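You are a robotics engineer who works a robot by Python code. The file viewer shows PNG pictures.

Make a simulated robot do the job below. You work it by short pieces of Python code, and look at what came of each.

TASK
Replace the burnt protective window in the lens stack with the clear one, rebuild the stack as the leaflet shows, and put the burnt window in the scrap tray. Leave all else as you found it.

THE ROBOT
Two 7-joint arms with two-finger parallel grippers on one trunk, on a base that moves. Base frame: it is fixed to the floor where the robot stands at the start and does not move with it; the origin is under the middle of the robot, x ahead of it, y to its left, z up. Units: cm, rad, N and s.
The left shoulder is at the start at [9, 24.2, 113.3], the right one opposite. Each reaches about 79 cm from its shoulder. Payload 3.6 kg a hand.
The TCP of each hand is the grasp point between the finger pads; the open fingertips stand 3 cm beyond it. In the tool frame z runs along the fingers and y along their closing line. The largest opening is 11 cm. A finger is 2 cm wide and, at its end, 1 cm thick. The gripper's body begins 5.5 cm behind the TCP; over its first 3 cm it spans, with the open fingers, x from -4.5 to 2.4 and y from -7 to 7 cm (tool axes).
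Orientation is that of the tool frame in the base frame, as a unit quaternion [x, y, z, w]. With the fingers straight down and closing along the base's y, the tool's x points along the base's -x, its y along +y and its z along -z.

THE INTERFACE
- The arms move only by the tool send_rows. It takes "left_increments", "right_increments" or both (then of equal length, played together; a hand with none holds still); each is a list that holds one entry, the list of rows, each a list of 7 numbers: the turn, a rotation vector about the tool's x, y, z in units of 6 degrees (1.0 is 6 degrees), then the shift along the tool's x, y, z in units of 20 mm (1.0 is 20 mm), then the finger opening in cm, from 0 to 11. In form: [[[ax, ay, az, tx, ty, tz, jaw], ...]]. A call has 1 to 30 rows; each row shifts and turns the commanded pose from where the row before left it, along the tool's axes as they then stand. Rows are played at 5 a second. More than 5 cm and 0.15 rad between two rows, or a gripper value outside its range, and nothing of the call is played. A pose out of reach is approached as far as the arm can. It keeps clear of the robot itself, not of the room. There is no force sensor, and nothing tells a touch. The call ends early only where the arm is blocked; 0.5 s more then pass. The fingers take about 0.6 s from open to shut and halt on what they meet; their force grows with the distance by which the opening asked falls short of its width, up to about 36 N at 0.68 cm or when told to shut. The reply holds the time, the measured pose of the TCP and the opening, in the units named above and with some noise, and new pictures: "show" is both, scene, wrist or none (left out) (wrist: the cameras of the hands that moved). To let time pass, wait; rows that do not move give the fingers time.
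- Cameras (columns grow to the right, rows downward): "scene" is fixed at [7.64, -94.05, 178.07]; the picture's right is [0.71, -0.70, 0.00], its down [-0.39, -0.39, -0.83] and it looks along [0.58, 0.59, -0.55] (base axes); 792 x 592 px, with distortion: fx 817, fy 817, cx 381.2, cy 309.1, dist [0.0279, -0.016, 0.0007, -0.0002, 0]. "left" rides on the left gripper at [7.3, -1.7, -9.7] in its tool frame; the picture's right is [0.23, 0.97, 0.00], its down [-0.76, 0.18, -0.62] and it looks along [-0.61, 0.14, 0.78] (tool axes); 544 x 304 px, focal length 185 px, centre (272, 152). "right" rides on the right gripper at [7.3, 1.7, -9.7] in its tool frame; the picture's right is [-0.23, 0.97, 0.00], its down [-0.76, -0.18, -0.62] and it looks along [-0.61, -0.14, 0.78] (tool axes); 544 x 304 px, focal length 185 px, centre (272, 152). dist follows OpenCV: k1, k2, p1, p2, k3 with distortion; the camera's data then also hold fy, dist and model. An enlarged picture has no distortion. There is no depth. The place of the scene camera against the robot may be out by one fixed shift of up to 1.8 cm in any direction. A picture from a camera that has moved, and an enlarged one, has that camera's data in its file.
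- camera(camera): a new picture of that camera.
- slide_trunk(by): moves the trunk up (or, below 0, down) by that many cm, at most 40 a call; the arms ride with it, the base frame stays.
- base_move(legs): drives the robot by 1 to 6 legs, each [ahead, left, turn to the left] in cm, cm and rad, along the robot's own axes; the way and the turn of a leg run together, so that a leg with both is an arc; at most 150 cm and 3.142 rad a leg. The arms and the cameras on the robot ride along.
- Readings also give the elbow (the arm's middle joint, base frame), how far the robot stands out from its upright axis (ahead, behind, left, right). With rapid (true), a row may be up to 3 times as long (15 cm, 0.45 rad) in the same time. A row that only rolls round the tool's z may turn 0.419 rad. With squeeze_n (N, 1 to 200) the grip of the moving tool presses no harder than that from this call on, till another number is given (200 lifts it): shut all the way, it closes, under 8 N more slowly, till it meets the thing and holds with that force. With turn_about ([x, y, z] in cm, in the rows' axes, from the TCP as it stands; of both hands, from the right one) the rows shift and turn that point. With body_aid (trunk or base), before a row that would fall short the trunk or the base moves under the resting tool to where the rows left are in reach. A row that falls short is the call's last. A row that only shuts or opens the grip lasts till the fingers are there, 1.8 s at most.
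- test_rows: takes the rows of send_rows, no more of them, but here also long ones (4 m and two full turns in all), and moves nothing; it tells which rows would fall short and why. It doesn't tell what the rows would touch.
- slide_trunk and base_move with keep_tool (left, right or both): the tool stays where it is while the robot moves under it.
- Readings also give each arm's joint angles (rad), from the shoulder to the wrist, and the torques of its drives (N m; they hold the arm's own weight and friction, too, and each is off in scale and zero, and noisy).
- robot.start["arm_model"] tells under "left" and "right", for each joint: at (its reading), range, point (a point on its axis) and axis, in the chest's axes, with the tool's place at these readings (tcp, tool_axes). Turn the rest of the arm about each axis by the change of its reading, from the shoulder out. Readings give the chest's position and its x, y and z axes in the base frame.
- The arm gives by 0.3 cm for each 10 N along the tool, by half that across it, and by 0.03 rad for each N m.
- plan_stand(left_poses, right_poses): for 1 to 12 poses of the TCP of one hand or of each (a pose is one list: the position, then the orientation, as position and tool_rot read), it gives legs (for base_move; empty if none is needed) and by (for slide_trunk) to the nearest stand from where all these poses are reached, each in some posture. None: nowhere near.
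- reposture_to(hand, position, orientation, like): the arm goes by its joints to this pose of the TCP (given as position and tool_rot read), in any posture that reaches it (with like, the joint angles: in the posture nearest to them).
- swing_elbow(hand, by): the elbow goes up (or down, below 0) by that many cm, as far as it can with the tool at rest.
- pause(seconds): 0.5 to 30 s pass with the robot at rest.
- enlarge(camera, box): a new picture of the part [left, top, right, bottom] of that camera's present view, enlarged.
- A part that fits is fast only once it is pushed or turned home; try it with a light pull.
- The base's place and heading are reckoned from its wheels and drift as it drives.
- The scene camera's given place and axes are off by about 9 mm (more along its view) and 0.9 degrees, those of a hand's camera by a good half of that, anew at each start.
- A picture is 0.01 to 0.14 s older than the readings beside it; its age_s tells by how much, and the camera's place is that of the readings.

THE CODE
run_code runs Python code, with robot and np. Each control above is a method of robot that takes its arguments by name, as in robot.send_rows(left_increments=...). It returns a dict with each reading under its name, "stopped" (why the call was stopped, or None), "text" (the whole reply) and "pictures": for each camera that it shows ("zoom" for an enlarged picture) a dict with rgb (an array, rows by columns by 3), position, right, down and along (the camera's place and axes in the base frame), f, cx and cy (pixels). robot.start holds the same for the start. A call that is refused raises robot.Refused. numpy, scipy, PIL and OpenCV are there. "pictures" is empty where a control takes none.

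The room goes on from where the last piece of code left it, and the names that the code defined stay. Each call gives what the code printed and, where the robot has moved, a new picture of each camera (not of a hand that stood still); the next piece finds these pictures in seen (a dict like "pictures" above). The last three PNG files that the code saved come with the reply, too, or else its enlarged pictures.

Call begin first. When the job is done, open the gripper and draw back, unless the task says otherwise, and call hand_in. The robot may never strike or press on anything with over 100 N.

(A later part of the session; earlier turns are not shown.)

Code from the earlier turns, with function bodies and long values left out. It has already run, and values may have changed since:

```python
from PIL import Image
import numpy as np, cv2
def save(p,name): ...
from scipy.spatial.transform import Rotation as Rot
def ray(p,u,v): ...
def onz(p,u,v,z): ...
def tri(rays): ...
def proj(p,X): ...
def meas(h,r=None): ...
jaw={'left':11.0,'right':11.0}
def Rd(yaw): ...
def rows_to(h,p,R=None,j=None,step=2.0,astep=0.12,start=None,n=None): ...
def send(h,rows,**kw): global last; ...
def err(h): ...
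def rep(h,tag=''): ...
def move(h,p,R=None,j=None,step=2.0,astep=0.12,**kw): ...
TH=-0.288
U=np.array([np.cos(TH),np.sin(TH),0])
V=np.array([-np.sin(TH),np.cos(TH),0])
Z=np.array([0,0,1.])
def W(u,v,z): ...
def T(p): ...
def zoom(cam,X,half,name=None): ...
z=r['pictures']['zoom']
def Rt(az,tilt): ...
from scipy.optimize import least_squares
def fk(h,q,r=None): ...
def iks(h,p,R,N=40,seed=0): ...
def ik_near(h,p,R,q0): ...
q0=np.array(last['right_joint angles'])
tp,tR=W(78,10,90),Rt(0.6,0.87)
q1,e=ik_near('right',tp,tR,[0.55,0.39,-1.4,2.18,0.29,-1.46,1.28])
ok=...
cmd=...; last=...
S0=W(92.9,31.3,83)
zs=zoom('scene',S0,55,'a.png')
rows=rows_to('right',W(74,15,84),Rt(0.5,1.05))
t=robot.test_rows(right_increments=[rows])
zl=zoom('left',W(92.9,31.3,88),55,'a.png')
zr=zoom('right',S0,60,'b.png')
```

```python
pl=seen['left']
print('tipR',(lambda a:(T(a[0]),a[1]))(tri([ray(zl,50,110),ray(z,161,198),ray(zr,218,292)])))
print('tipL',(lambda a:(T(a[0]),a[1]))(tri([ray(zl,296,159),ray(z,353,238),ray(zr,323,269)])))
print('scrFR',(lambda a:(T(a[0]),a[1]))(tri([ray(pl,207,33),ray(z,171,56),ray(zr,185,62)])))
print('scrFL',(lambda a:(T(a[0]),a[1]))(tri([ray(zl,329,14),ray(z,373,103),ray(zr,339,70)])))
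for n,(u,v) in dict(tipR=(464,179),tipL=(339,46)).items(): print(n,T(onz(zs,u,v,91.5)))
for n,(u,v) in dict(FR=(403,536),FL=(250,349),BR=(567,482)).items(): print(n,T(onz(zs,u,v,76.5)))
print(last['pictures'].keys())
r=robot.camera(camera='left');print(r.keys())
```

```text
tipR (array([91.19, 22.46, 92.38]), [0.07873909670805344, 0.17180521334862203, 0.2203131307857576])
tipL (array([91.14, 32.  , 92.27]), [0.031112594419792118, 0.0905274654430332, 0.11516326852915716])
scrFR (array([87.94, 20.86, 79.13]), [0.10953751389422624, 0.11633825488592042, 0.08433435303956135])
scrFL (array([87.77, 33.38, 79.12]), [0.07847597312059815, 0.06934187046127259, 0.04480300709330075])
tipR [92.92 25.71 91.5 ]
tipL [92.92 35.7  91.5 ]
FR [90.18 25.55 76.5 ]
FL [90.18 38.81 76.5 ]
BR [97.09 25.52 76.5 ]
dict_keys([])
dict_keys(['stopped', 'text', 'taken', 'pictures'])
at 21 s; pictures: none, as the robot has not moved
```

```python
def hold(h,n=2,j=None,**kw):
    return send(h,[[0,0,0,0,0,0,jaw[h] if j is None else j]]*n,**kw)
for i in range(3):
    hold('left');rep('left','hold')
p=cmd['left'][0].copy()
for d in ([.1,0,0],[.2,0,0],[.3,0,0],[.2,0,0],[.1,0,0],[0,0,0],[0,.1,0],[0,.2,0],[0,0,0],[0,0,.1],[0,0,0]):
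    move('left',p+d);print(d,np.round(np.array(last['left_position'])-p,2),err('left'),last['time_s'])
```

```text
hold left pos [95.25, 4.31, 102.14] err [0.15 0.15 0.14] [ 0.005  0.005 -0.005] w 11.04 q [ 1.91  0.79 -1.85  1.86  2.19 -1.69  1.55] elb [85.79, 31.05, 125.4]
hold left pos [95.25, 4.3, 102.15] err [0.15 0.14 0.15] [ 0.005  0.005 -0.005] w 11.04 q [ 1.91  0.79 -1.85  1.86  2.19 -1.69  1.55] elb [85.79, 31.05, 125.4]
hold left pos [95.25, 4.3, 102.14] err [0.15 0.14 0.14] [ 0.005  0.005 -0.005] w 11.04 q [ 1.91  0.79 -1.85  1.86  2.19 -1.69  1.55] elb [85.79, 31.05, 125.4]
[0.1, 0, 0] [0.19 0.03 0.16] (array([0.09, 0.03, 0.16]), array([ 0.005,  0.005, -0.005])) 23.2
[0.2, 0, 0] [0.27 0.06 0.24] (array([0.07, 0.06, 0.24]), array([ 0.005,  0.005, -0.005])) 23.9
[0.3, 0, 0] [0.4  0.15 0.14] (array([0.1 , 0.15, 0.14]), array([ 0.005,  0.005, -0.005])) 24.3
[0.2, 0, 0] [0.39 0.15 0.14] (array([0.19, 0.15, 0.14]), array([ 0.005,  0.005, -0.005])) 24.6
[0.1, 0, 0] [0.26 0.02 0.21] (array([0.16, 0.02, 0.21]), array([ 0.005,  0.005, -0.005])) 25.2
[0, 0, 0] [0.08 0.14 0.1 ] (array([0.08, 0.14, 0.1 ]), array([ 0.005,  0.005, -0.005])) 25.7
[0, 0.1, 0] [0.24 0.28 0.02] (array([0.24, 0.18, 0.02]), array([ 0.003,  0.006, -0.005])) 26.2
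[0, 0.2, 0] [0.1  0.31 0.12] (array([0.1 , 0.11, 0.12]), array([ 0.005,  0.005, -0.005])) 26.6
[0, 0, 0] [0.2  0.19 0.19] (array([0.2 , 0.19, 0.19]), array([ 0.005,  0.005, -0.005])) 27.3
[0, 0, 0.1] [0.18 0.2  0.2 ] (array([0.18, 0.2 , 0.1 ]), array([ 0.005,  0.005, -0.005])) 27.5
[0, 0, 0] [0.18 0.2  0.2 ] (array([0.18, 0.2 , 0.2 ]), array([ 0.005,  0.005, -0.005])) 27.8
at 28 s; pictures: scene
```

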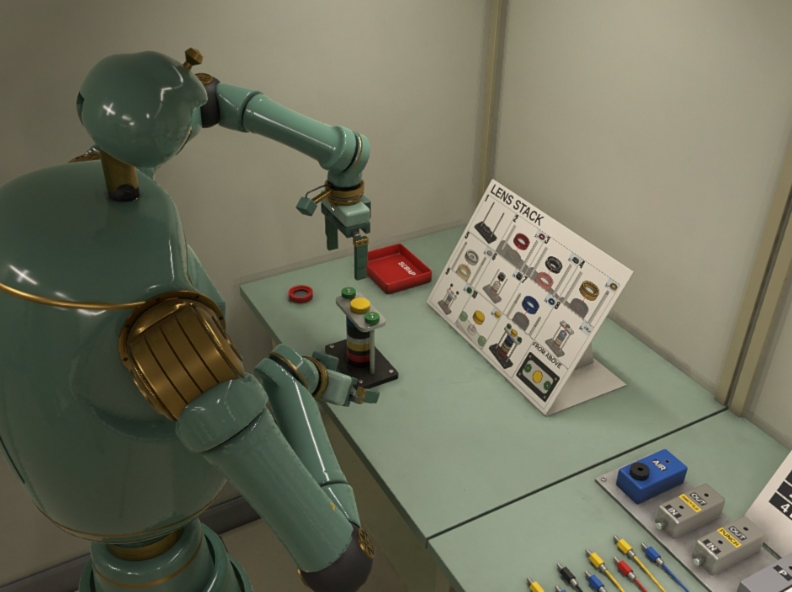

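```python
cmd['left']=[cmd['left'][0]+[.15,.14,.15],Rot.from_rotvec([.005,.005,-.005])*cmd['left'][1]]
F=dict(tipR=W(91.19,22.46,92.35),tipL=W(91.14,32.0,92.35),cap=W(91.17,27.23,92.5),FR=W(87.94,20.86,79.13),FL=W(87.77,33.38,79.12),BR=W(94.5,20.9,79.13),BL=W(94.4,33.5,79.12))
def zoom2(cam,p,X,half):
    u,v=proj(p,X);H,Wd=p['rgb'].shape[:2]
    if not(0<u<Wd and 0<v<H): return None
    hw=half*Wd/H
    u=min(max(u,hw),Wd-hw);v=min(max(v,half),H-half)
    return robot.enlarge(camera=cam,box=[float(u-hw),float(v-half),float(u+hw),float(v+half)])['pictures']['zoom']
views=[]
def take(h='left'):
    global last
    last=robot.pause(seconds=0.6)
    p=robot.camera(camera=h)['pictures'][h]
    d=dict(h=h,full=p,pose=meas(h),q=last[h+'_joint angles'],z={k:zoom2(h,p,X,26) for k,X in F.items()})
    views.append(d);return d
def Rl(yaw,tilt=0,roll=0): return Rot.from_euler('z',TH+yaw)*Rot.from_euler('y',-tilt)*Rot.from_euler('x',roll)*Rot.from_quat([0,1,0,0])
C=W(91.17,27.23,0)
def safe(h,p,R,**kw):
    rows=rows_to(h,p,R,**kw)
    for i in range(0,1):
        t=robot.test_rows(**{h+'_increments':[rows[:30]]})
        if 'short' in t['text']: print(t['text']);raise RuntimeError('unreachable')
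    return send(h,rows)
for (du,dv,zz,yaw,tilt,roll) in [(0,0,100,0,0,0),(0,0,100,1.2,0,0),(0,0,100,0,0,0),(0,0,100,-0.8,0,0),(0,0,100,-1.57,0,0),(0,0,100,-2.4,0,0),(0,0,100,-3.14,0,0),(0,0,100,-3.9,0,0)]:
    safe('left',C+W(du,dv,zz),Rl(yaw,tilt,roll));take();rep('left',str(yaw))
def sheet(ims,ncol,name):
    h=max(i.shape[0] for i in ims);w=max(i.shape[1] for i in ims);nr=-(-len(ims)//ncol)
    S=np.zeros((h*nr,w*ncol,3),np.uint8)
    for k,i in enumerate(ims): S[k//ncol*h:k//ncol*h+i.shape[0],k%ncol*w:k%ncol*w+i.shape[1]]=i
    Image.fromarray(S).save(name)
sheet([v['full']['rgb'] for v in views],2,'a.png')
```

```text
0 left pos [94.91, 0.1, 99.92] err [-0.24 -0.11 -0.08] [-0.002  0.     0.003] w 11.04 q [ 1.85  0.67 -1.85  1.8   2.14 -1.63  1.6 ] elb [87.27, 27.53, 124.63]
1.2 left pos [95.03, 0.13, 99.99] err [-0.12 -0.08 -0.01] [-0.001  0.002  0.004] w 11.04 q [ 2.    0.63 -2.05  1.79  2.18 -1.46  2.71] elb [86.81, 26.47, 128.07]
0 left pos [95.0, 0.16, 99.95] err [-0.15 -0.05 -0.05] [-0.005 -0.003  0.005] w 11.04 q [ 1.85  0.68 -1.85  1.8   2.13 -1.63  1.59] elb [86.97, 27.59, 124.2]
-0.8 left pos [95.18, 0.26, 99.97] err [ 0.03  0.05 -0.03] [-0.001 -0.002  0.004] w 11.04 q [ 1.75  0.69 -1.72  1.79  2.13 -1.74  0.85] elb [86.94, 27.85, 122.37]
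-1.57 left pos [95.19, 0.19, 100.02] err [ 0.04 -0.02  0.02] [-0.002 -0.001  0.001] w 11.04 q [ 1.66  0.7  -1.6   1.8   2.11 -1.84  0.12] elb [87.07, 28.23, 120.43]
-2.4 left pos [95.05, 0.29, 100.11] err [-0.1   0.08  0.11] [ 0.002  0.    -0.001] w 11.04 q [ 1.57  0.69 -1.48  1.8   2.12 -1.96 -0.66] elb [86.97, 27.95, 118.16]
-3.14 left pos [95.13, 0.29, 99.92] err [-0.02  0.08 -0.08] [-0.004  0.001  0.001] w 11.04 q [ 1.48  0.68 -1.36  1.79  2.12 -2.06 -1.35] elb [86.79, 27.95, 116.04]
-3.9 left pos [95.11, 0.18, 99.93] err [-0.04 -0.03 -0.07] [ 0.003 -0.002  0.004] w 11.04 q [ 1.39  0.66 -1.24  1.8   2.13 -2.19 -2.05] elb [86.49, 27.36, 114.23]
at 47 s; pictures: scene, left, a.png
```

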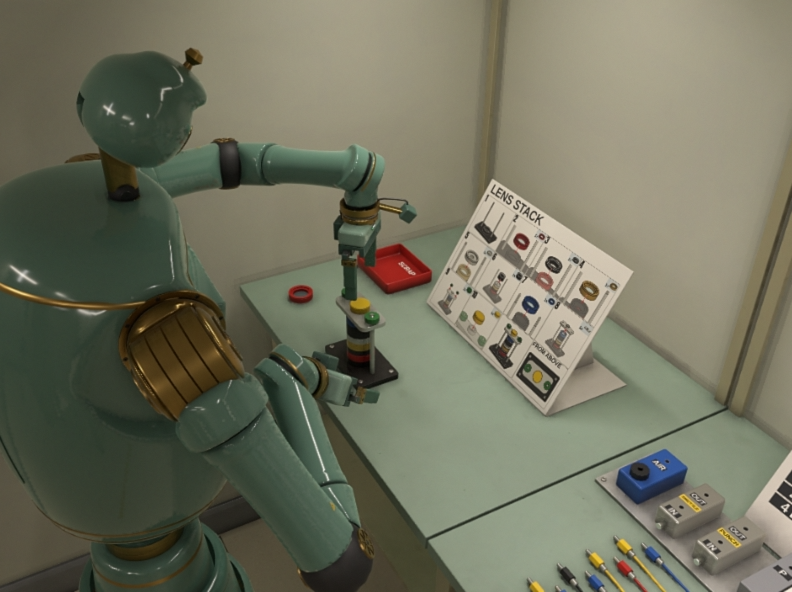

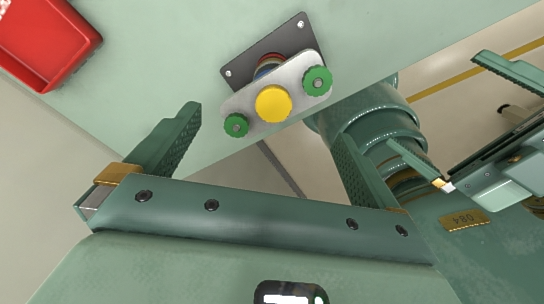

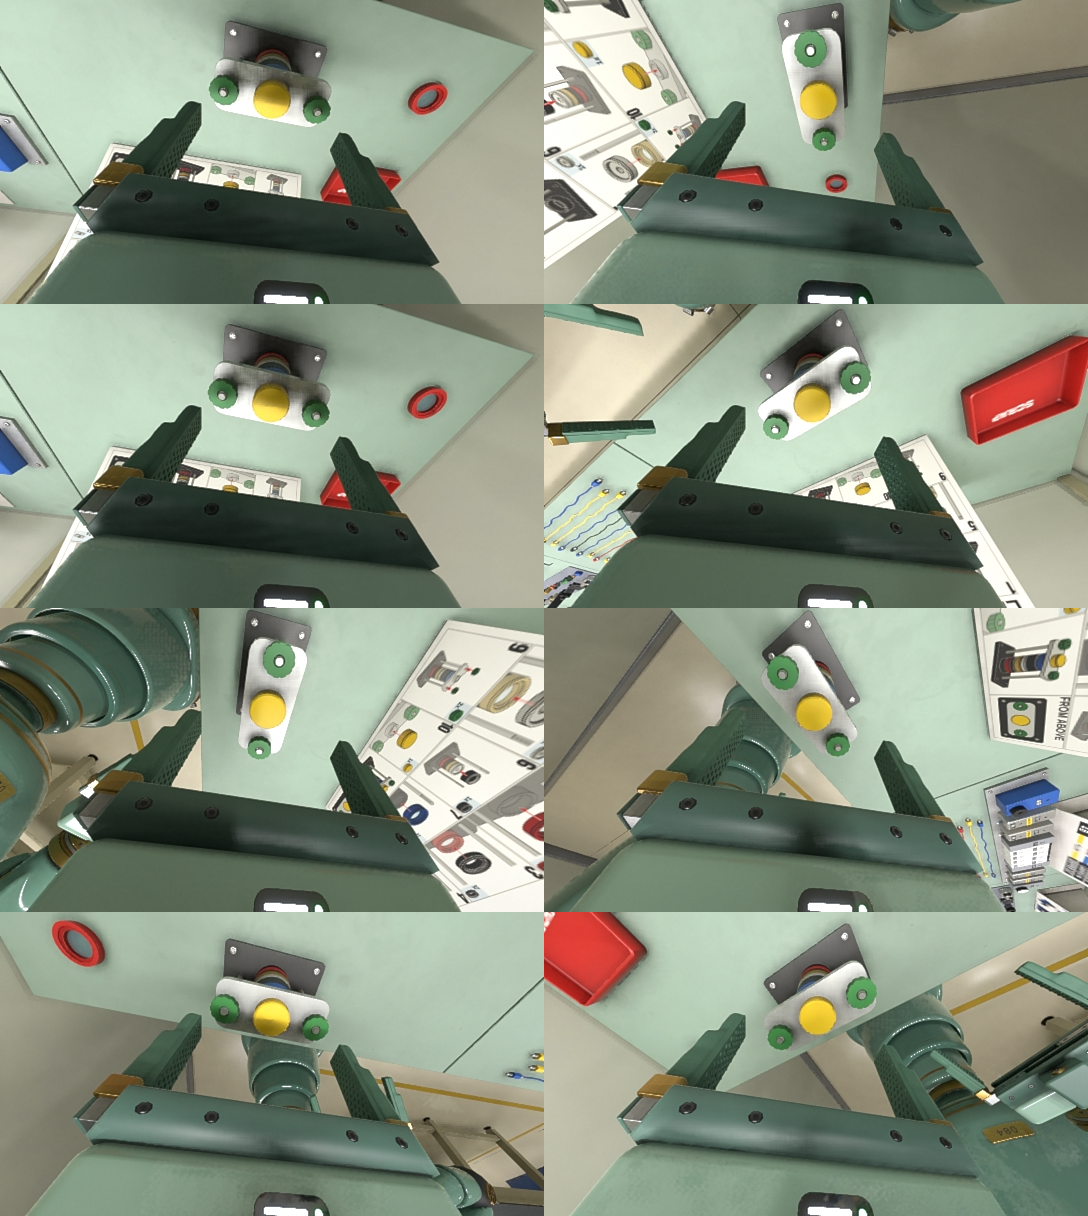

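```python
safe('left',C+W(0,0,103),Rl(-2.0));safe('left',C+W(0,0,103),Rl(0))
for (du,dv,zz,yaw,tilt,roll) in [(-2,0,110,0,0,0),(-4,0,101,0,0.45,0),(2,0,102,0,-0.25,0),(0,4,102,0,0,-0.35),(0,-3,102,0,0,0.3),(-3,3,100,-0.6,0.3,0),(0,0,98,0,0,0)]:
    safe('left',C+W(du,dv,zz),Rl(yaw,tilt,roll));take();rep('left',str(yaw))
def ortho(p,Xc,half,n=200):
    # top-down picture: up = +U, left = +V
    a=np.linspace(half,-half,n);uu,vv=np.meshgrid(a,a,indexing='ij')
    X=Xc+uu[...,None]*U+vv[...,None]*V
    m=proj(p,X).astype(np.float32)-0.5
    return cv2.remap(np.asarray(p['rgb']).astype(np.uint8),m[...,0],m[...,1],cv2.INTER_CUBIC)
ims=[]
for v in views:
    for k in F:
        ims.append(ortho(v['z'][k],F[k],2.4 if k=='cap' else 1.0,100) if v['z'][k] is not None else np.zeros((100,100,3),np.uint8))
sheet(ims,14,'a.png')
```

```text
0 left pos [93.09, 0.92, 110.11] err [-0.14  0.14  0.11] [ 0.002 -0.    -0.003] w 11.04 q [ 2.16  0.68 -1.92  1.86  2.43 -1.72  1.62] elb [85.21, 28.5, 131.93]
0 left pos [91.31, 1.2, 100.86] err [-0.   -0.15 -0.14] [-0.003  0.     0.003] w 11.04 q [ 1.97  0.79 -2.01  2.3   1.52 -1.49  2.05] elb [85.43, 31.24, 126.79]
0 left pos [97.02, -0.32, 102.12] err [-0.05  0.04  0.12] [-0.007 -0.006  0.001] w 11.04 q [ 1.93  0.53 -1.97  1.47  2.56 -1.78  1.4 ] elb [87.51, 23.33, 127.04]
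0 left pos [96.17, 4.15, 102.07] err [-0.12  0.1   0.07] [ 0.    -0.004  0.001] w 11.04 q [ 1.84  0.95 -1.8   1.82  2.26 -1.39  1.2 ] elb [83.42, 35.29, 123.66]
0 left pos [94.14, -2.67, 102.11] err [-0.16 -0.01  0.11] [-0.004 -0.003  0.003] w 11.04 q [ 2.04  0.37 -2.06  1.7   2.3  -1.76  1.77] elb [87.32, 18.69, 129.92]
-0.6 left pos [93.09, 3.91, 100.09] err [-0.04 -0.03  0.09] [-0.004 -0.003  0.003] w 11.04 q [ 1.82  0.98 -1.83  2.15  1.75 -1.36  1.  ] elb [83.27, 36.32, 123.07]
0 left pos [94.9, 0.14, 98.06] err [-0.25 -0.07  0.06] [ 0.001 -0.006  0.003] w 11.04 q [ 1.87  0.65 -1.94  1.8   2.09 -1.53  1.56] elb [87.2, 27.13, 124.8]
at 70 s; pictures: scene, left, a.png
```

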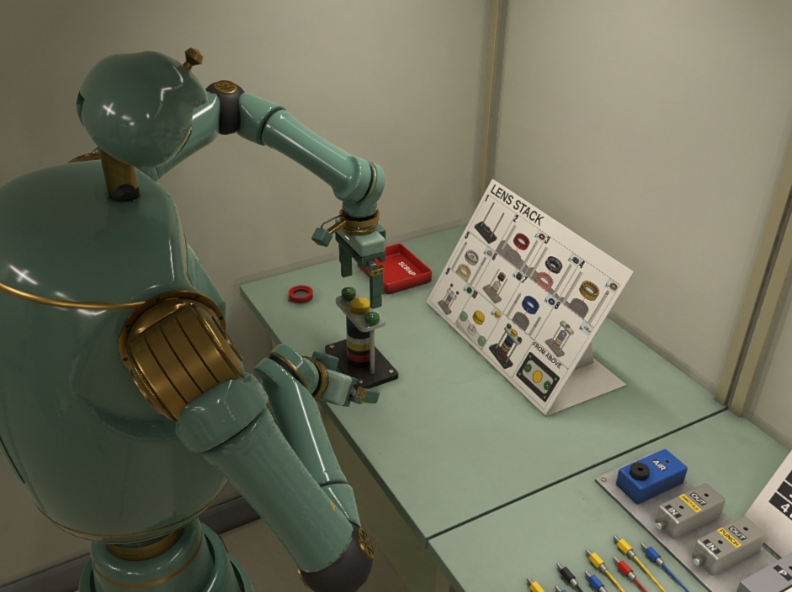

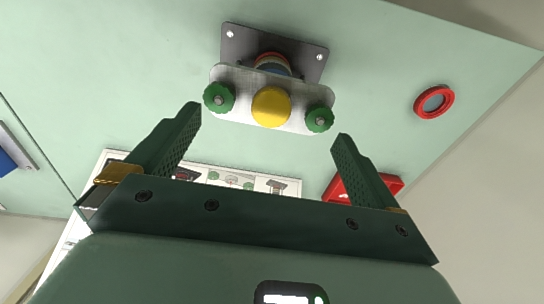

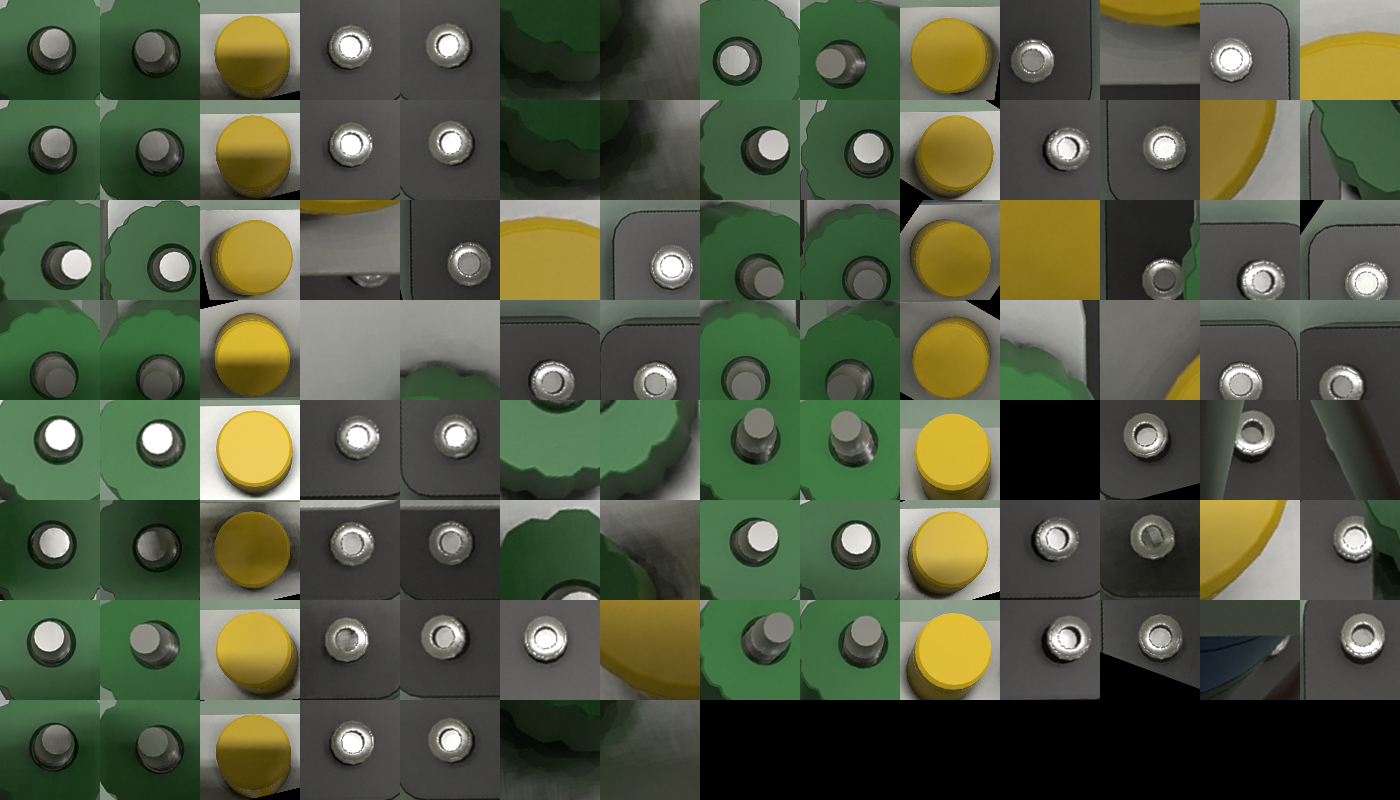

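```python
from scipy.ndimage import gaussian_filter,map_coordinates
def circ_score(gy,gx,cy,cx,r,signed=True):
    a=np.linspace(0,2*np.pi,64,endpoint=False);s,c=np.sin(a),np.cos(a)
    yy=cy[...,None]+r*s;xx=cx[...,None]+r*c
    g=-(map_coordinates(gy,[yy,xx],order=1)*s+map_coordinates(gx,[yy,xx],order=1)*c)
    g=g if signed else np.abs(g)
    return (np.sign(g)*np.sqrt(np.abs(g))).mean(-1)
def findcirc(im,rs,c0=None,rad=40,signed=True,ch=None,sig=1.0):
    g=np.log(8+(im.astype(float).mean(2) if ch is None else im[...,ch].astype(float)))
    gy=gaussian_filter(g,sig,order=(1,0));gx=gaussian_filter(g,sig,order=(0,1))
    n=im.shape[0];c0=c0 or ((n-1)/2,(n-1)/2);best=None
    for st,ra in((1.5,rad),(0.25,2)):
        cy,cx=np.meshgrid(c0[0]+np.arange(-ra,ra+.01,st),c0[1]+np.arange(-ra,ra+.01,st),indexing='ij');best=None
        for r in rs:
            s=circ_score(gy,gx,cy,cx,r,signed);i=np.unravel_index(s.argmax(),s.shape)
            if best is None or s[i]>best[0]: best=(s[i],cy[i],cx[i],r)
        c0=best[1:3]
    return best
def o2w(Xc,half,n,cy,cx): return Xc+(half-cy*2*half/(n-1))*U+(half-cx*2*half/(n-1))*V
obs=[];ims=[]
for i,v in enumerate(views):
    for k in F:
        if k=='cap': continue
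        if v['z'][k] is None: ims.append(np.zeros((120,120,3),np.uint8));continue
        im=ortho(v['z'][k],F[k],1.2,120)
        s,cy,cx,r=findcirc(im,[14.5,15,15.5] if 'tip' in k else [21,22],rad=38,ch=0)
        good=s>(0.17 if 'tip' in k else 0.24)
        im=im.copy();cv2.circle(im,(int(cx*16),int(cy*16)),int(r*16),(255,0,0) if good else (0,0,255),1,cv2.LINE_AA,4);cv2.putText(im,'%d %s %.2f'%(i,k,s),(2,10),0,.35,(255,255,0));ims.append(im)
        if good: obs.append((i,k,proj(v['z'][k],o2w(F[k],1.2,120,cy,cx))))
sheet(ims,12,'a.png')
```

```text
at 70 s; pictures: a.png
```

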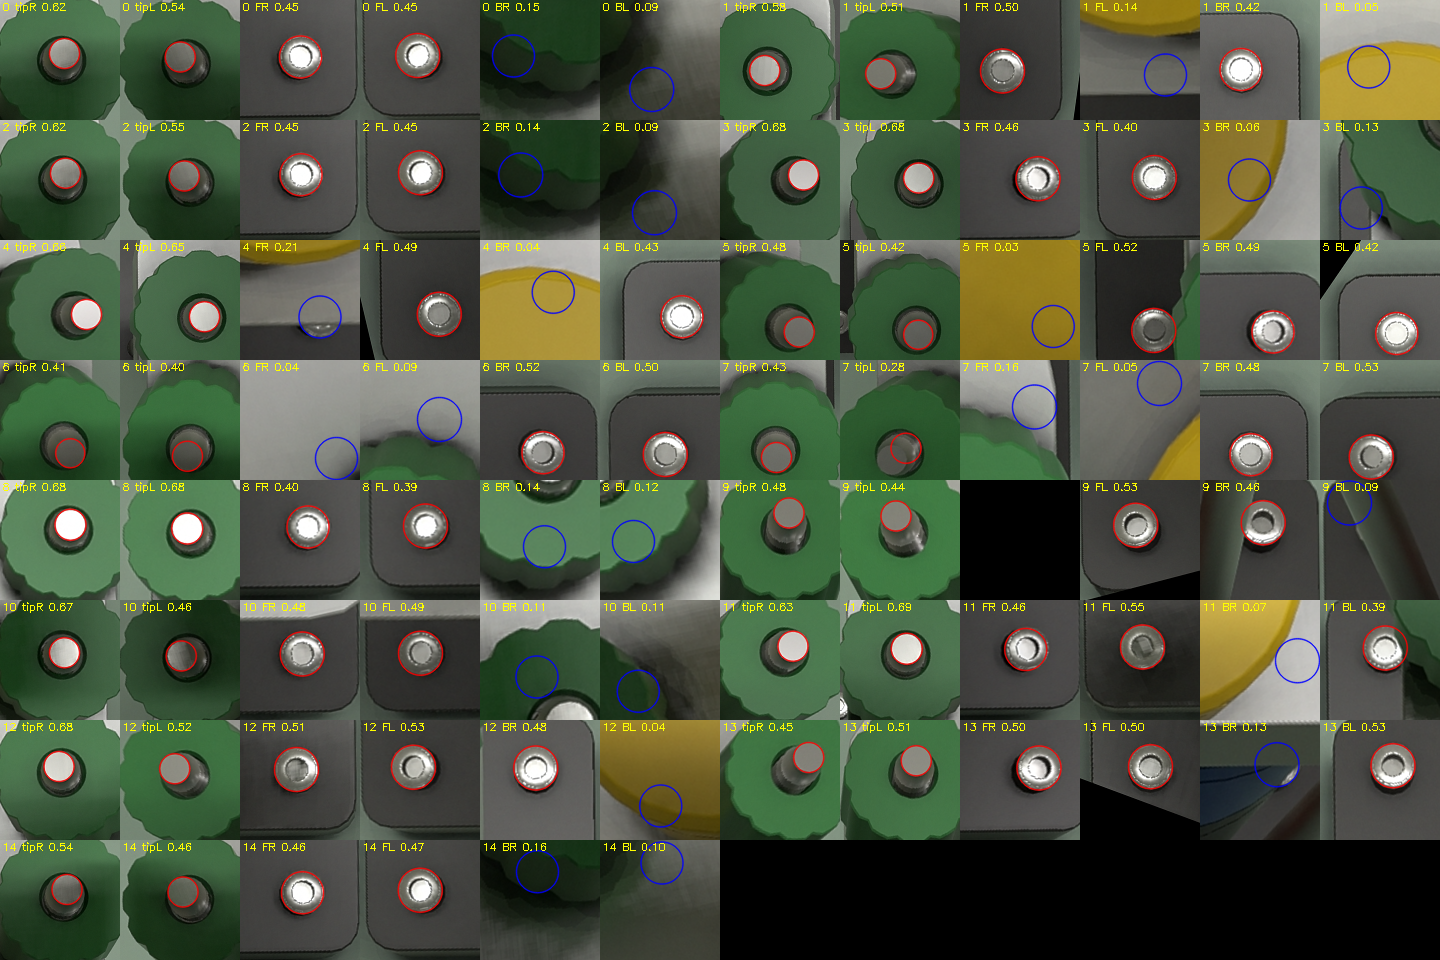

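```python
obs=[o for o in obs if (o[0],o[1]) not in[(7,'tipL'),(11,'BL')]]
def corr(p,c):
    # c: shift and turn in the camera's own axes (right, down, along), and a focal scale
    A=np.array([p['right'],p['down'],p['along']],float).T
    A2=A@Rot.from_rotvec(c[3:6]).as_matrix()
    q=dict(p);q['position']=np.array(p['position'])+A@c[:3];q['right'],q['down'],q['along']=A2.T
    if len(c)>6: q['f']=p['f']*(1+c[6])
    return q
keys=['tipR','tipL','FR','FL','BR','BL']
def res(x,nf=6):
    X=dict(zip(keys,x[nf:].reshape(-1,3)));out=[]
    for i,k,uv in obs:
        p=corr(views[i]['z'][k],x[:nf]);d=(X[k]-p['position'])@p['along']
        out+=list((proj(p,X[k])-uv)/p['f']*d)
    return np.array(out)
for nf in (7,6):
    s=least_squares(res,np.r_[np.zeros(nf),np.concatenate([F[k] for k in keys])],args=(nf,),loss='soft_l1',f_scale=0.05)
    print(np.round(s.x[:nf],4),'rms',s.fun.std(),np.abs(s.fun).max())
    for k,X in zip(keys,s.x[nf:].reshape(-1,3)): print(k,T(X))
    cov=np.linalg.inv(s.jac.T@s.jac)*s.fun.var();print(np.round(np.sqrt(np.diag(cov))[:nf+3],4))
CL=s.x[:6].copy();FX=dict(zip(keys,s.x[6:].reshape(-1,3)))
rr=s.fun.reshape(-1,2)
for i in range(len(views)): print(i,np.round(np.mean([r for r,o in zip(rr,obs) if o[0]==i],0),3))
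```

```text
[ 1.000e-04 -1.589e-01 -3.789e-01 -5.400e-03  2.100e-03  2.100e-03
 -2.810e-02] rms 0.052160667423670586 0.14447994831917715
tipR [90.9  22.23 92.75]
tipL [90.81 32.   92.73]
FR [87.53 20.65 79.18]
FL [87.4  33.57 79.07]
BR [94.3  20.68 78.96]
BL [94.16 33.62 79.09]
[0.0587 0.1114 0.2912 0.0044 0.0032 0.0035 0.0104 0.0446 0.0681 0.0721]
[-0.0097  0.0064 -0.6573  0.0049  0.003   0.0008] rms 0.054341019216393324 0.16047777723840834
tipR [90.92 22.28 92.76]
tipL [90.82 31.94 92.74]
FR [87.6  20.73 79.27]
FL [87.45 33.48 79.17]
BR [94.26 20.78 79.13]
BL [94.11 33.56 79.23]
[0.0653 0.0982 0.3018 0.0024 0.0035 0.0039 0.0461 0.0728 0.0721]
0 [-0.038  0.08 ]
1 [-0.057  0.014]
2 [0.011 0.057]
3 [0.004 0.006]
4 [0.049 0.07 ]
5 [0.073 0.013]
6 [-0.04   0.055]
7 [-0.113 -0.04 ]
8 [ 0.118 -0.021]
9 [0.005 0.033]
10 [ 0.003 -0.036]
11 [ 0.008 -0.055]
12 [-0.015 -0.062]
13 [-0.045 -0.063]
14 [ 0.038 -0.014]
at 70 s; pictures: none, as the robot has not moved
```

```python
move('left',C+W(0,-12,104),Rl(0))
fing={}
ims=[]
for w in (9,5,2,0):
    hold('left',4,j=w);last=robot.pause(seconds=0.5)
    zz=robot.enlarge(camera='left',box=[182,90,362,190])['pictures']['zoom']
    p,R=meas('left');fing[w]=(zz,last['left_grip_width'],p,R)
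    im=cv2.resize(np.asarray(zz['rgb']).astype(np.uint8),None,fx=1.5,fy=1.5,interpolation=cv2.INTER_CUBIC);im=(255*(im/255)**0.6).astype(np.uint8)
    for sx in(-1,1):
        for sy in(-1,1):
            for c,col in((CL,(255,0,0)),(np.zeros(6),(0,0,255))):
                u,v=proj(corr(zz,c),p+R.apply([sx,sy*last['left_grip_width']/2,3]))*1.5
                cv2.circle(im,(int(u),int(v)),2,col,-1)
    ims.append(im);print(last['left_grip_width'])
sheet(ims,2,'a.png')
```

```text
9.02
4.98
1.98
0.0
at 78 s; pictures: scene, left, a.png
```

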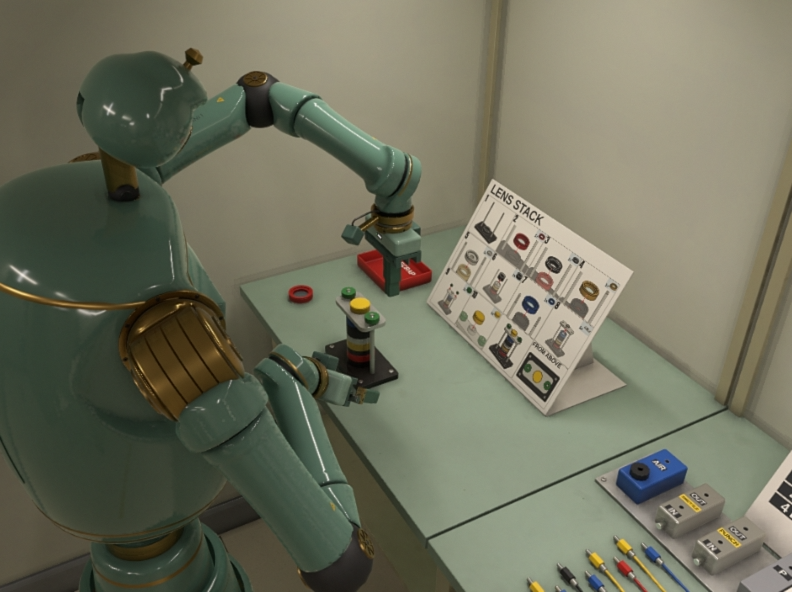

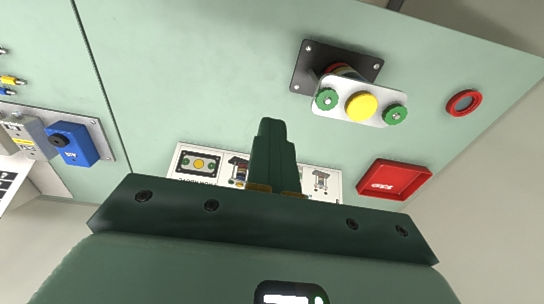

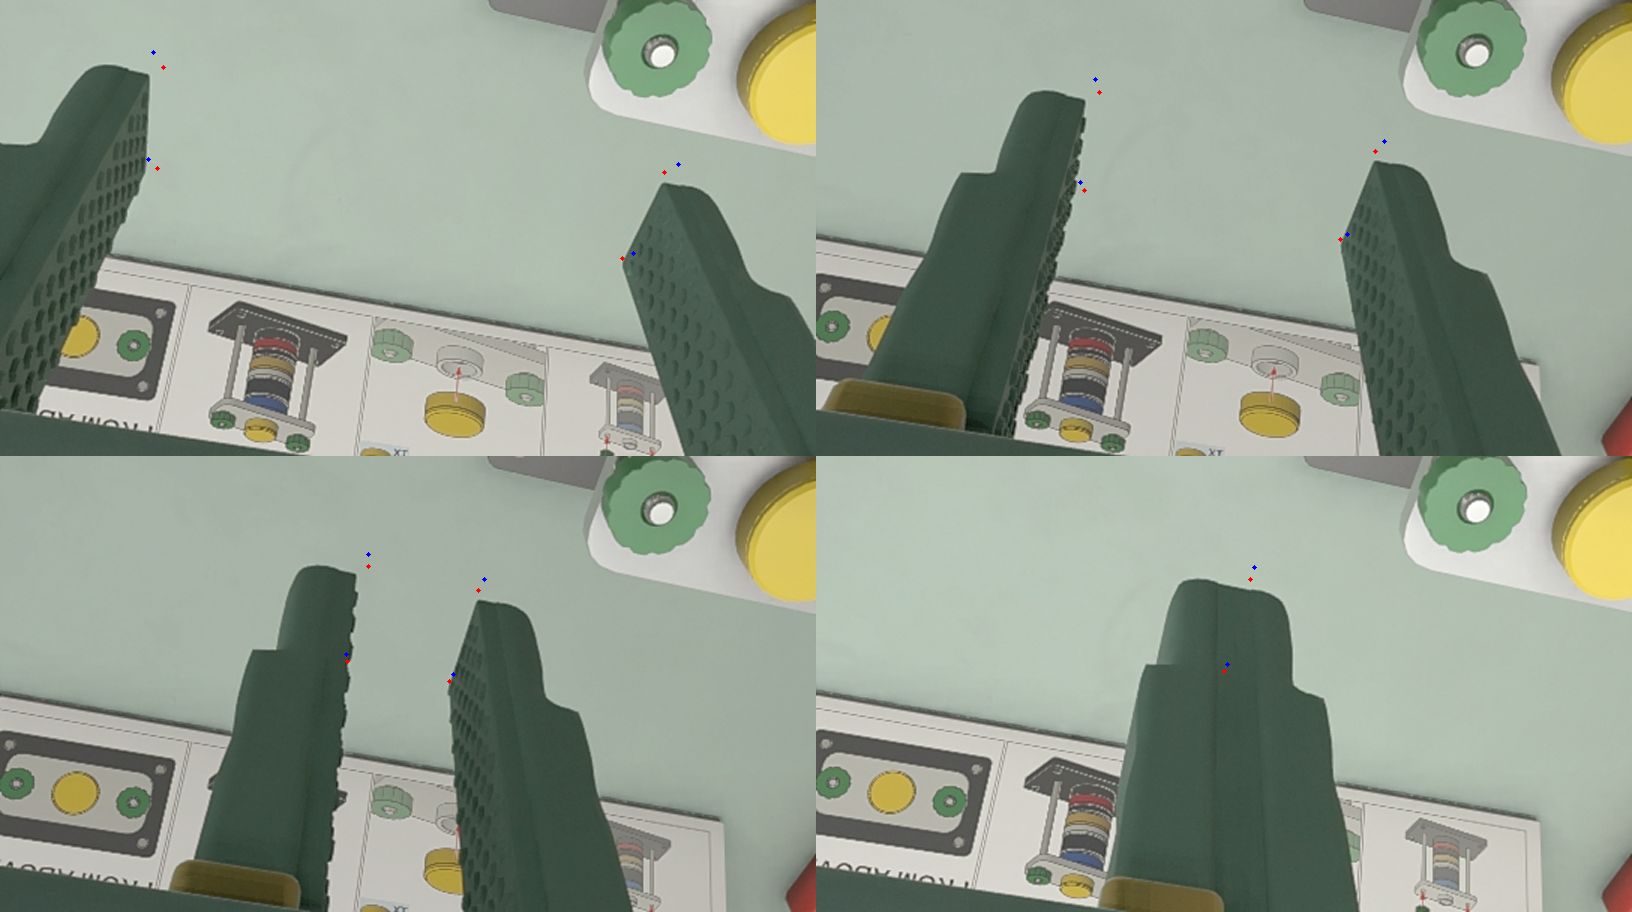

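```python
fo=[(9,1,-1,149,74),(9,1,1,664,184),(5,1,-1,269,100),(5,1,1,559,161),(2,1,-1,356,118),(2,1,1,478,144),(9,-1,-1,148,163),(9,-1,1,623,264),(5,-1,1,525,244),(2,-1,1,449,231)]
nv=len(views)
def pert(p,pose,d):
    R=Rot.from_rotvec(d[3:]);q=dict(p);c=pose[0]+[0,0,19]
    q['position']=c+R.apply(np.array(p['position'])-c)+d[:3]
    for k in('right','down','along'): q[k]=R.apply(p[k])
    return q
def res2(x):
    c=x[:6];hw,dd,zt=x[6:9];X=dict(zip(keys,x[9:27].reshape(-1,3)));D=x[27:].reshape(-1,6);out=[]
    for i,k,uv in obs:
        p=corr(pert(views[i]['z'][k],views[i]['pose'],D[i]),c);d=(X[k]-p['position'])@p['along']
        out+=list((proj(p,X[k])-uv)/p['f']*d/(0.012 if 'tip' in k else 0.03))
    for w,sx,sy,u,v in fo:
        zz,ww,p0,R=fing[w];p=corr(zz,c)
        out+=list((proj(p,p0+R.apply([sx*hw,sy*(ww/2+dd),zt]))*1.5-[u+.5,v+.5])/2.5)
    out+=[(hw-1)/.05,(zt-3)/.08]+list(c[:3]/.4)+list(c[3:]/.008)+list((D/[.05,.05,.05,.002,.002,.002]).ravel())
    out+=[(X['tipR'][2]-X['tipL'][2])/.01]+[(X[k][2]-X['FR'][2])/.01 for k in('FL','BR','BL')]
    return np.array(out)
s=least_squares(res2,np.r_[CL,1,.1,3,np.concatenate([FX[k] for k in keys]),np.zeros(6*nv)],loss='soft_l1')
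print(np.round(s.x[:9],4),s.fun.std())
CL=s.x[:6].copy();FX=dict(zip(keys,s.x[9:27].reshape(-1,3)))
for k in keys: print(k,T(FX[k]))
print(np.round(s.x[27:].reshape(-1,6),3))
print(np.round(np.sqrt(np.diag(np.linalg.inv(s.jac.T@s.jac)))[:12],4))
print(np.round(s.fun[2*len(obs):2*len(obs)+20],1))
```

```text
[ 6.9800e-02 -1.9020e-01 -5.4960e-01  1.0000e-04  2.9000e-03 -1.0000e-03
  9.4450e-01  8.6100e-02  2.9944e+00] 0.521633135691963
tipR [90.92 22.34 92.64]
tipL [90.79 31.97 92.64]
FR [87.63 20.8  79.26]
FL [87.46 33.44 79.26]
BR [94.25 20.87 79.26]
BL [94.08 33.52 79.26]
[[ 0.05  -0.033  0.    -0.001 -0.001 -0.001]
 [ 0.09  -0.005 -0.004  0.    -0.001 -0.001]
 [ 0.033  0.009  0.093 -0.001 -0.     0.   ]
 [-0.023  0.003 -0.023 -0.001  0.    -0.   ]
 [-0.001 -0.013  0.058 -0.001  0.001  0.001]
 [ 0.021 -0.015  0.091  0.001  0.     0.   ]
 [-0.045  0.106  0.046  0.001  0.    -0.   ]
 [ 0.089  0.081 -0.037  0.001 -0.001 -0.   ]
 [-0.024  0.028  0.025  0.002  0.001 -0.001]
 [ 0.01  -0.01  -0.013 -0.    -0.001 -0.   ]
 [-0.025 -0.031 -0.059  0.     0.    -0.   ]
 [-0.02   0.006 -0.044 -0.     0.001  0.001]
 [-0.032 -0.021 -0.004 -0.001  0.001  0.001]
 [-0.066 -0.051 -0.072  0.     0.001 -0.001]
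 [ 0.006  0.023  0.001 -0.    -0.     0.001]]
[0.0299 0.0486 0.1166 0.0014 0.0019 0.0021 0.0206 0.0274 0.068  0.0311
 0.0369 0.0748]
[ 0.7  0.2  0.4 -0.6  1.2  0.1  0.3 -0.2  0.8  0.1  0.1 -0.2 -0.8  2.9
  0.8 -0.4  0.5  0.   0.5 -0.6]
at 78 s; pictures: none, as the robot has not moved
```

```python
move('left',C+W(0,2,106),Rl(0),j=7)
for (u,v,zz,az,ti) in [(77,13,87,0.75,1.05),(77,14,86,0.8,1.1),(76,12,86,0.8,1.1),(76,10,86,0.85,1.1),(77,10,86,0.85,1.1),(76,14,87,0.9,1.1),(76,16,87,0.9,1.1),(75,8,85,0.9,1.1)]:
    t=robot.test_rows(right_increments=[rows_to('right',W(u,v,zz),Rt(az,ti))]);R=Rt(az,ti)
    print((u,v,zz,az,ti),T(W(u,v,zz)+R.apply([7.3,1.7,-9.7])),t['text'][:150])
```

```text
(77, 13, 87, 0.75, 1.05) [67.03  6.03 85.49] every row is in reach
(77, 14, 86, 0.8, 1.1) [67.45  6.61 83.89] every row is in reach
(76, 12, 86, 0.8, 1.1) [66.45  4.61 83.89] every row is in reach
(76, 10, 86, 0.85, 1.1) [66.83  2.14 83.89] every row is in reach
(77, 10, 86, 0.85, 1.1) [67.83  2.14 83.89] every row is in reach
(76, 14, 87, 0.9, 1.1) [67.24  5.69 84.89] every row is in reach
(76, 16, 87, 0.9, 1.1) [67.24  7.69 84.89] every row is in reach
(75, 8, 85, 0.9, 1.1) [66.24 -0.31 82.89] every row is in reach
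at 81 s; pictures: scene, left
```

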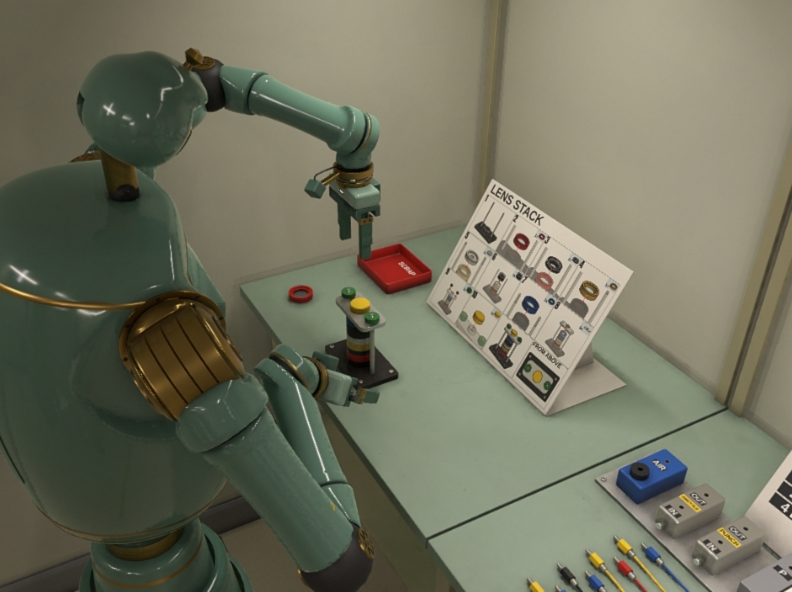

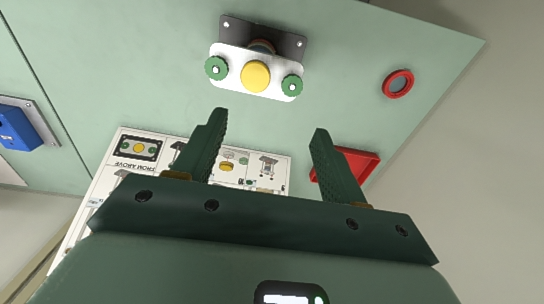

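```python
safe('right',W(76,13,86),Rt(0.85,1.15));last=robot.pause(seconds=1);rep('right')
SC=(FX['tipR']+FX['tipL'])/2;SC[2]=0
def rot180(p):
    q=dict(p);q['rgb']=np.ascontiguousarray(p['rgb'][::-1,::-1]);H,Wd=p['rgb'].shape[:2]
    q['cx']=Wd-p['cx'];q['cy']=H-p['cy'];q['right']=-np.array(p['right']);q['down']=-np.array(p['down']);return q
def up(p,k):
    q=dict(p);q['rgb']=cv2.resize(np.asarray(p['rgb']).astype(np.uint8),None,fx=k,fy=k,interpolation=cv2.INTER_CUBIC)
    for a in('f','cx','cy'): q[a]=p[a]*k
    return q
zs=zoom('scene',W(92.9,31.3,83),55,'a.png')
zr=up(rot180(zoom('right',SC+85.5*Z,55)),2);save(zr,'b.png')
```

```text
right pos [76.5, -9.06, 86.06] err [-0.06  0.06  0.06] [-0.006 -0.    -0.001] w 11.02 q [ 0.5   0.56 -1.44  2.12 -0.2  -0.88  1.23] elb [49.54, -44.42, 95.6]
at 83 s; pictures: scene, right, a.png, b.png
```

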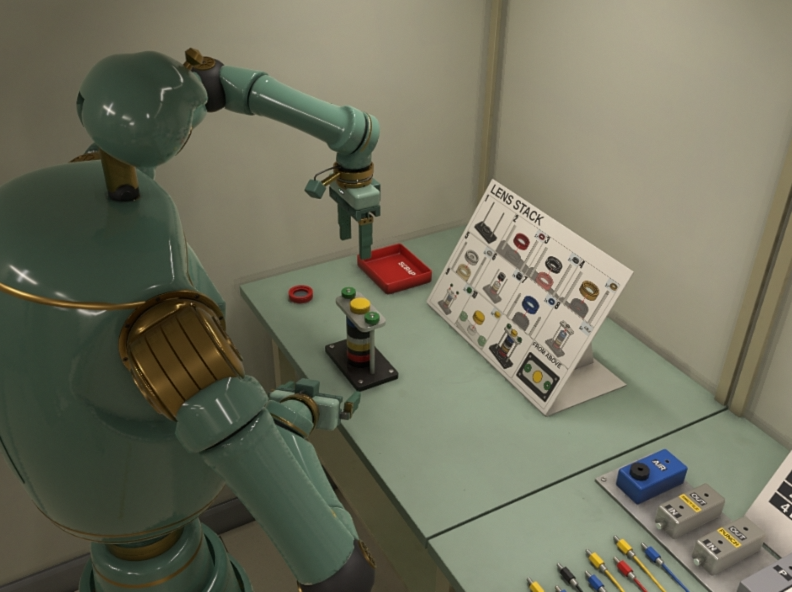

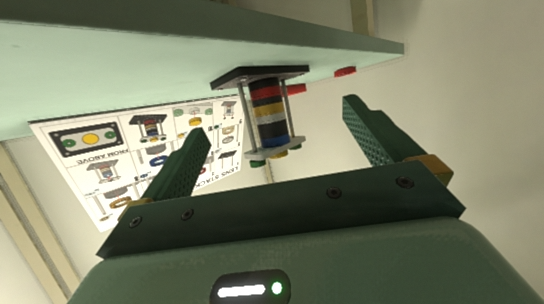

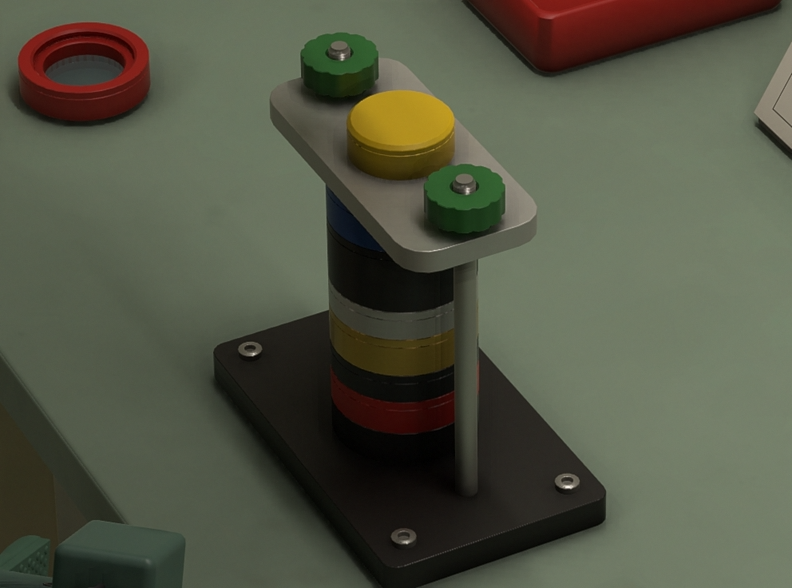

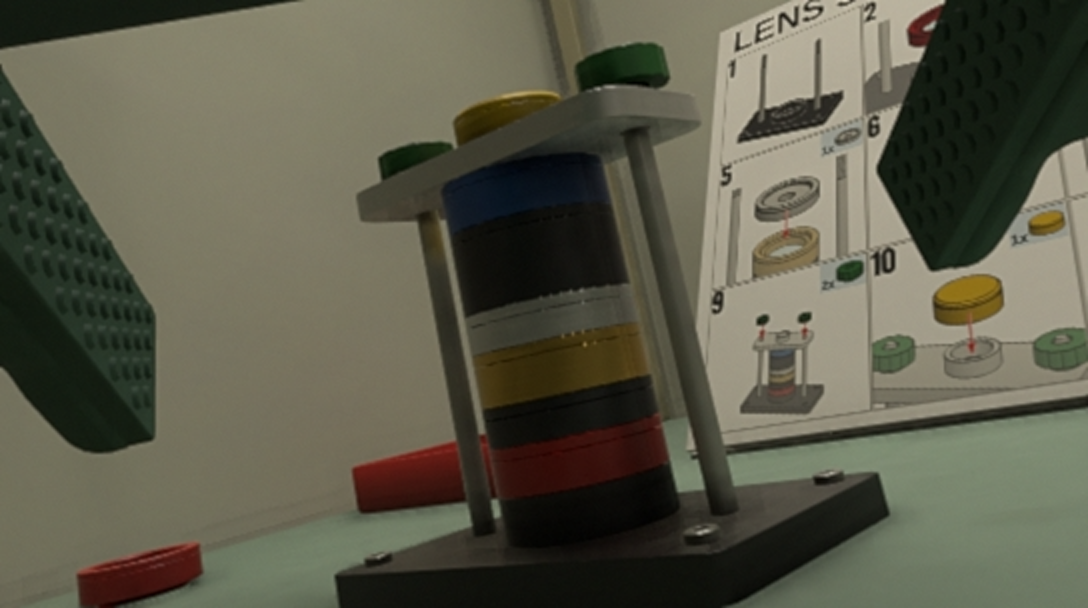

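```python
so={'tipR':(464,179.5),'tipL':(339,46),'FR':(403.5,537),'FL':(250,349.5),'BR':(567,482.5)}
def rs(c):
    p=corr(zs,c);return np.r_[np.concatenate([proj(p,FX[k])-np.array(uv)-.5 for k,uv in so.items()]),c[:3]/3,c[3:]/.02]
s=least_squares(rs,np.zeros(6));CS=s.x;print(np.round(CS,4),np.round(s.fun,1))
ro={'FL':(377,558),'FR':(701,533),'BR':(827,476)}
def unrot(p):
    q=dict(p);q['right']=-np.array(p['right']);q['down']=-np.array(p['down']);return q
def rr_(c):
    p=corr(zr,c);out=list(np.concatenate([proj(p,FX[k])-np.array(uv) for k,uv in ro.items()])/1.5)
    for k,pts in(('tipR',[(638,135),(722,510)]),('tipL',[(429,216),(483,530)])):
        a=proj(p,FX[k]);b=proj(p,FX[k]-13*Z);n=np.array([a[1]-b[1],b[0]-a[0]]);n/=np.linalg.norm(n)
        out+=[(np.array(x)-a)@n/1.5 for x in pts]
    return np.r_[out,c[:3]/.4,c[3:]/.008]
s=least_squares(rr_,np.zeros(6));CR=s.x;print(np.round(CR,4),np.round(s.fun,1))
def side(p,Xc,hw,z0,z1,ppc=40,r=0,grid=True):
    d=Xc-np.array(p['position']);d[2]=0;d/=np.linalg.norm(d);e=np.cross(d,Z)
    a=np.arange(-hw,hw,1/ppc);b=np.arange(z1,z0,-1/ppc);bb,aa=np.meshgrid(b,a,indexing='ij')
    X=np.array([Xc[0],Xc[1],0])+aa[...,None]*e+bb[...,None]*Z-np.sqrt(np.clip(r*r-aa**2,0,None))[...,None]*d
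    m=proj(p,X).astype(np.float32)-.5
    im=cv2.remap(np.asarray(p['rgb']).astype(np.uint8),m[...,0],m[...,1],cv2.INTER_CUBIC);im=(255*(im/255)**0.6).astype(np.uint8)
    if grid:
        for zz in np.arange(np.ceil(z0*2)/2,z1,.5):
            y=int(round((z1-zz)*ppc));cv2.line(im,(0,y),(14 if zz%1==0 else 7,y),(255,255,0),1)
            if zz%1==0: cv2.putText(im,str(int(zz)),(16,y+4),0,.4,(255,255,0))
        for x in np.arange(np.ceil(-hw),hw,1):
            X_=int(round((x+hw)*ppc));cv2.line(im,(X_,0),(X_,20 if x==0 else 9),(255,255,0),1);cv2.line(im,(X_,im.shape[0]),(X_,im.shape[0]-(20 if x==0 else 9)),(255,255,0),1)
    return im
sheet([side(corr(zs,CS),SC,5,76,95,50,2.45),side(corr(zr,CR),SC,5,76,95,50,2.45)],2,'a.png')
```

```text
[ 1.0512  0.4498  1.0824 -0.0051 -0.0088 -0.0065] [ 0.1  0.   0.1  0.1 -0.2  0.1 -0.1  0.1  0.1 -0.3  0.4  0.1  0.4 -0.3
 -0.4 -0.3]
[-0.0455 -0.2877 -0.5474  0.0042 -0.0054 -0.0021] [-0.3 -0.7 -0.   0.1  0.2  0.5 -0.5  1.1 -0.7  0.1 -0.1 -0.7 -1.4  0.5
 -0.7 -0.3]
at 83 s; pictures: a.png
```

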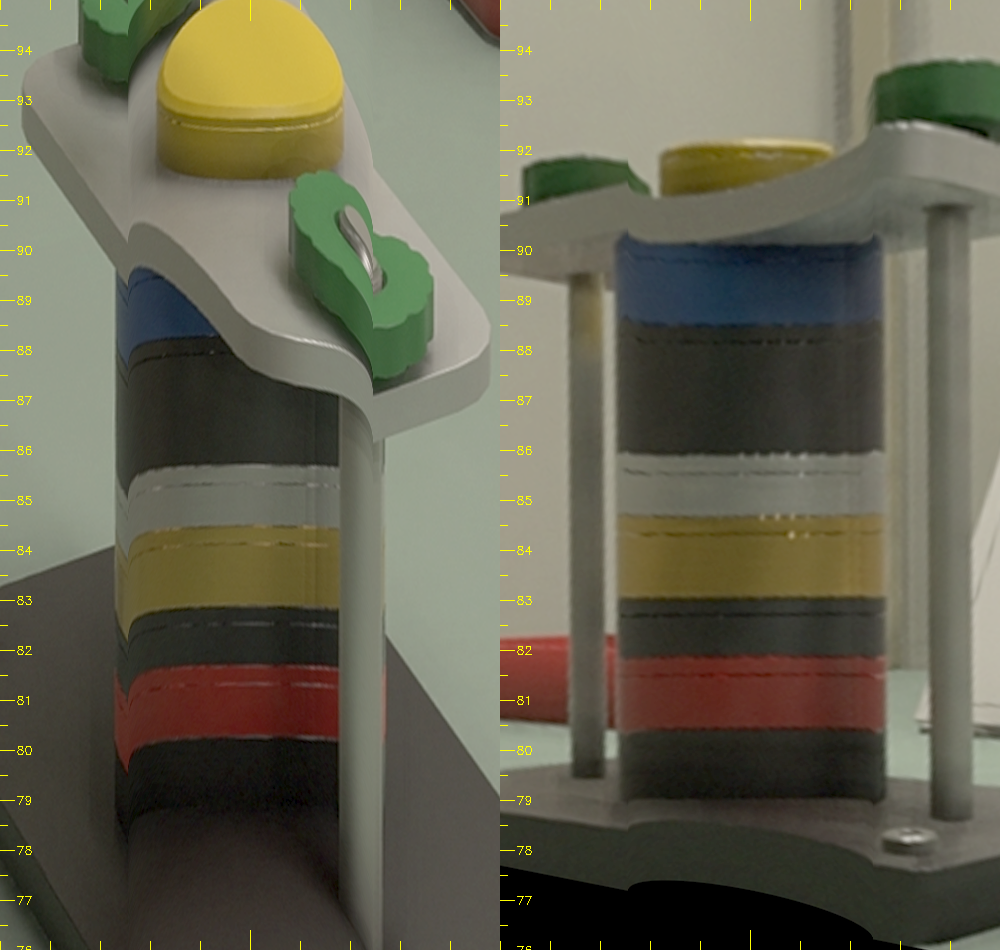

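```python
sheet([side(corr(zs,CS),SC,3,77,94,50,2.7),side(corr(zr,CR),SC,3,77,94,50,2.7),side(corr(zs,CS),SC,3,77,94,50,1.85),side(corr(zs,CS),FX['tipR'],3,77,94,50,1.35)],4,'a.png')
ps=corr(robot.camera(camera='scene')['pictures']['scene'],CS)
pl=corr(robot.camera(camera='left')['pictures']['left'],CL)
x,e=tri([ray(ps,240,286),ray(pl,486,41),ray(corr(views[0]['full'],CL),533,50),ray(corr(views[6]['full'],CL),33,995-912)]);print('corner',T(x),e)
x,e=tri([ray(ps,301,291),ray(pl,398,84),ray(corr(views[0]['full'],CL),428,98),ray(corr(views[6]['full'],CL),78,942-912)]);print('spare',T(x),e)
for zt in (77.8,):
    for n,(u,v) in dict(edge=(427,541),leafL=(427,303),leafR=(546,414),tray1=(390,293),tray2=(431,282),tray3=(358,265)).items(): print(n,T(onz(ps,u,v,zt)))
im=ortho(ps,W(100,30,77.8),45,900)
for u in range(60,145,10): cv2.putText(im,str(u),(2,int((145-u)*10)+4),0,.5,(255,255,0));cv2.line(im,(30,int((145-u)*10)),(900,int((145-u)*10)),(255,255,0),1)
for v in range(-10,75,10): cv2.putText(im,str(v),(int((75-v)*10)-8,14),0,.5,(255,255,0));cv2.line(im,(int((75-v)*10),20),(int((75-v)*10),900),(255,255,0),1)
Image.fromarray(im).save('b.png')
```

```text
corner [79.36 66.07 77.61] [0.10271068999714836, 0.15289845671801153, 0.12584407005545964, 0.1742831939779492]
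spare [89.67 54.69 79.1 ] [0.5064504034875036, 0.3688943183548033, 0.36090177761742576, 0.5015111552486402]
edge [ 80.34 -16.76  77.8 ]
leafL [113.47  40.13  77.8 ]
leafR [114.27  -1.58  77.8 ]
tray1 [108.16  47.46  77.8 ]
tray2 [118.66  47.22  77.8 ]
tray3 [107.19  61.71  77.8 ]
at 83 s; pictures: a.png, b.png
```

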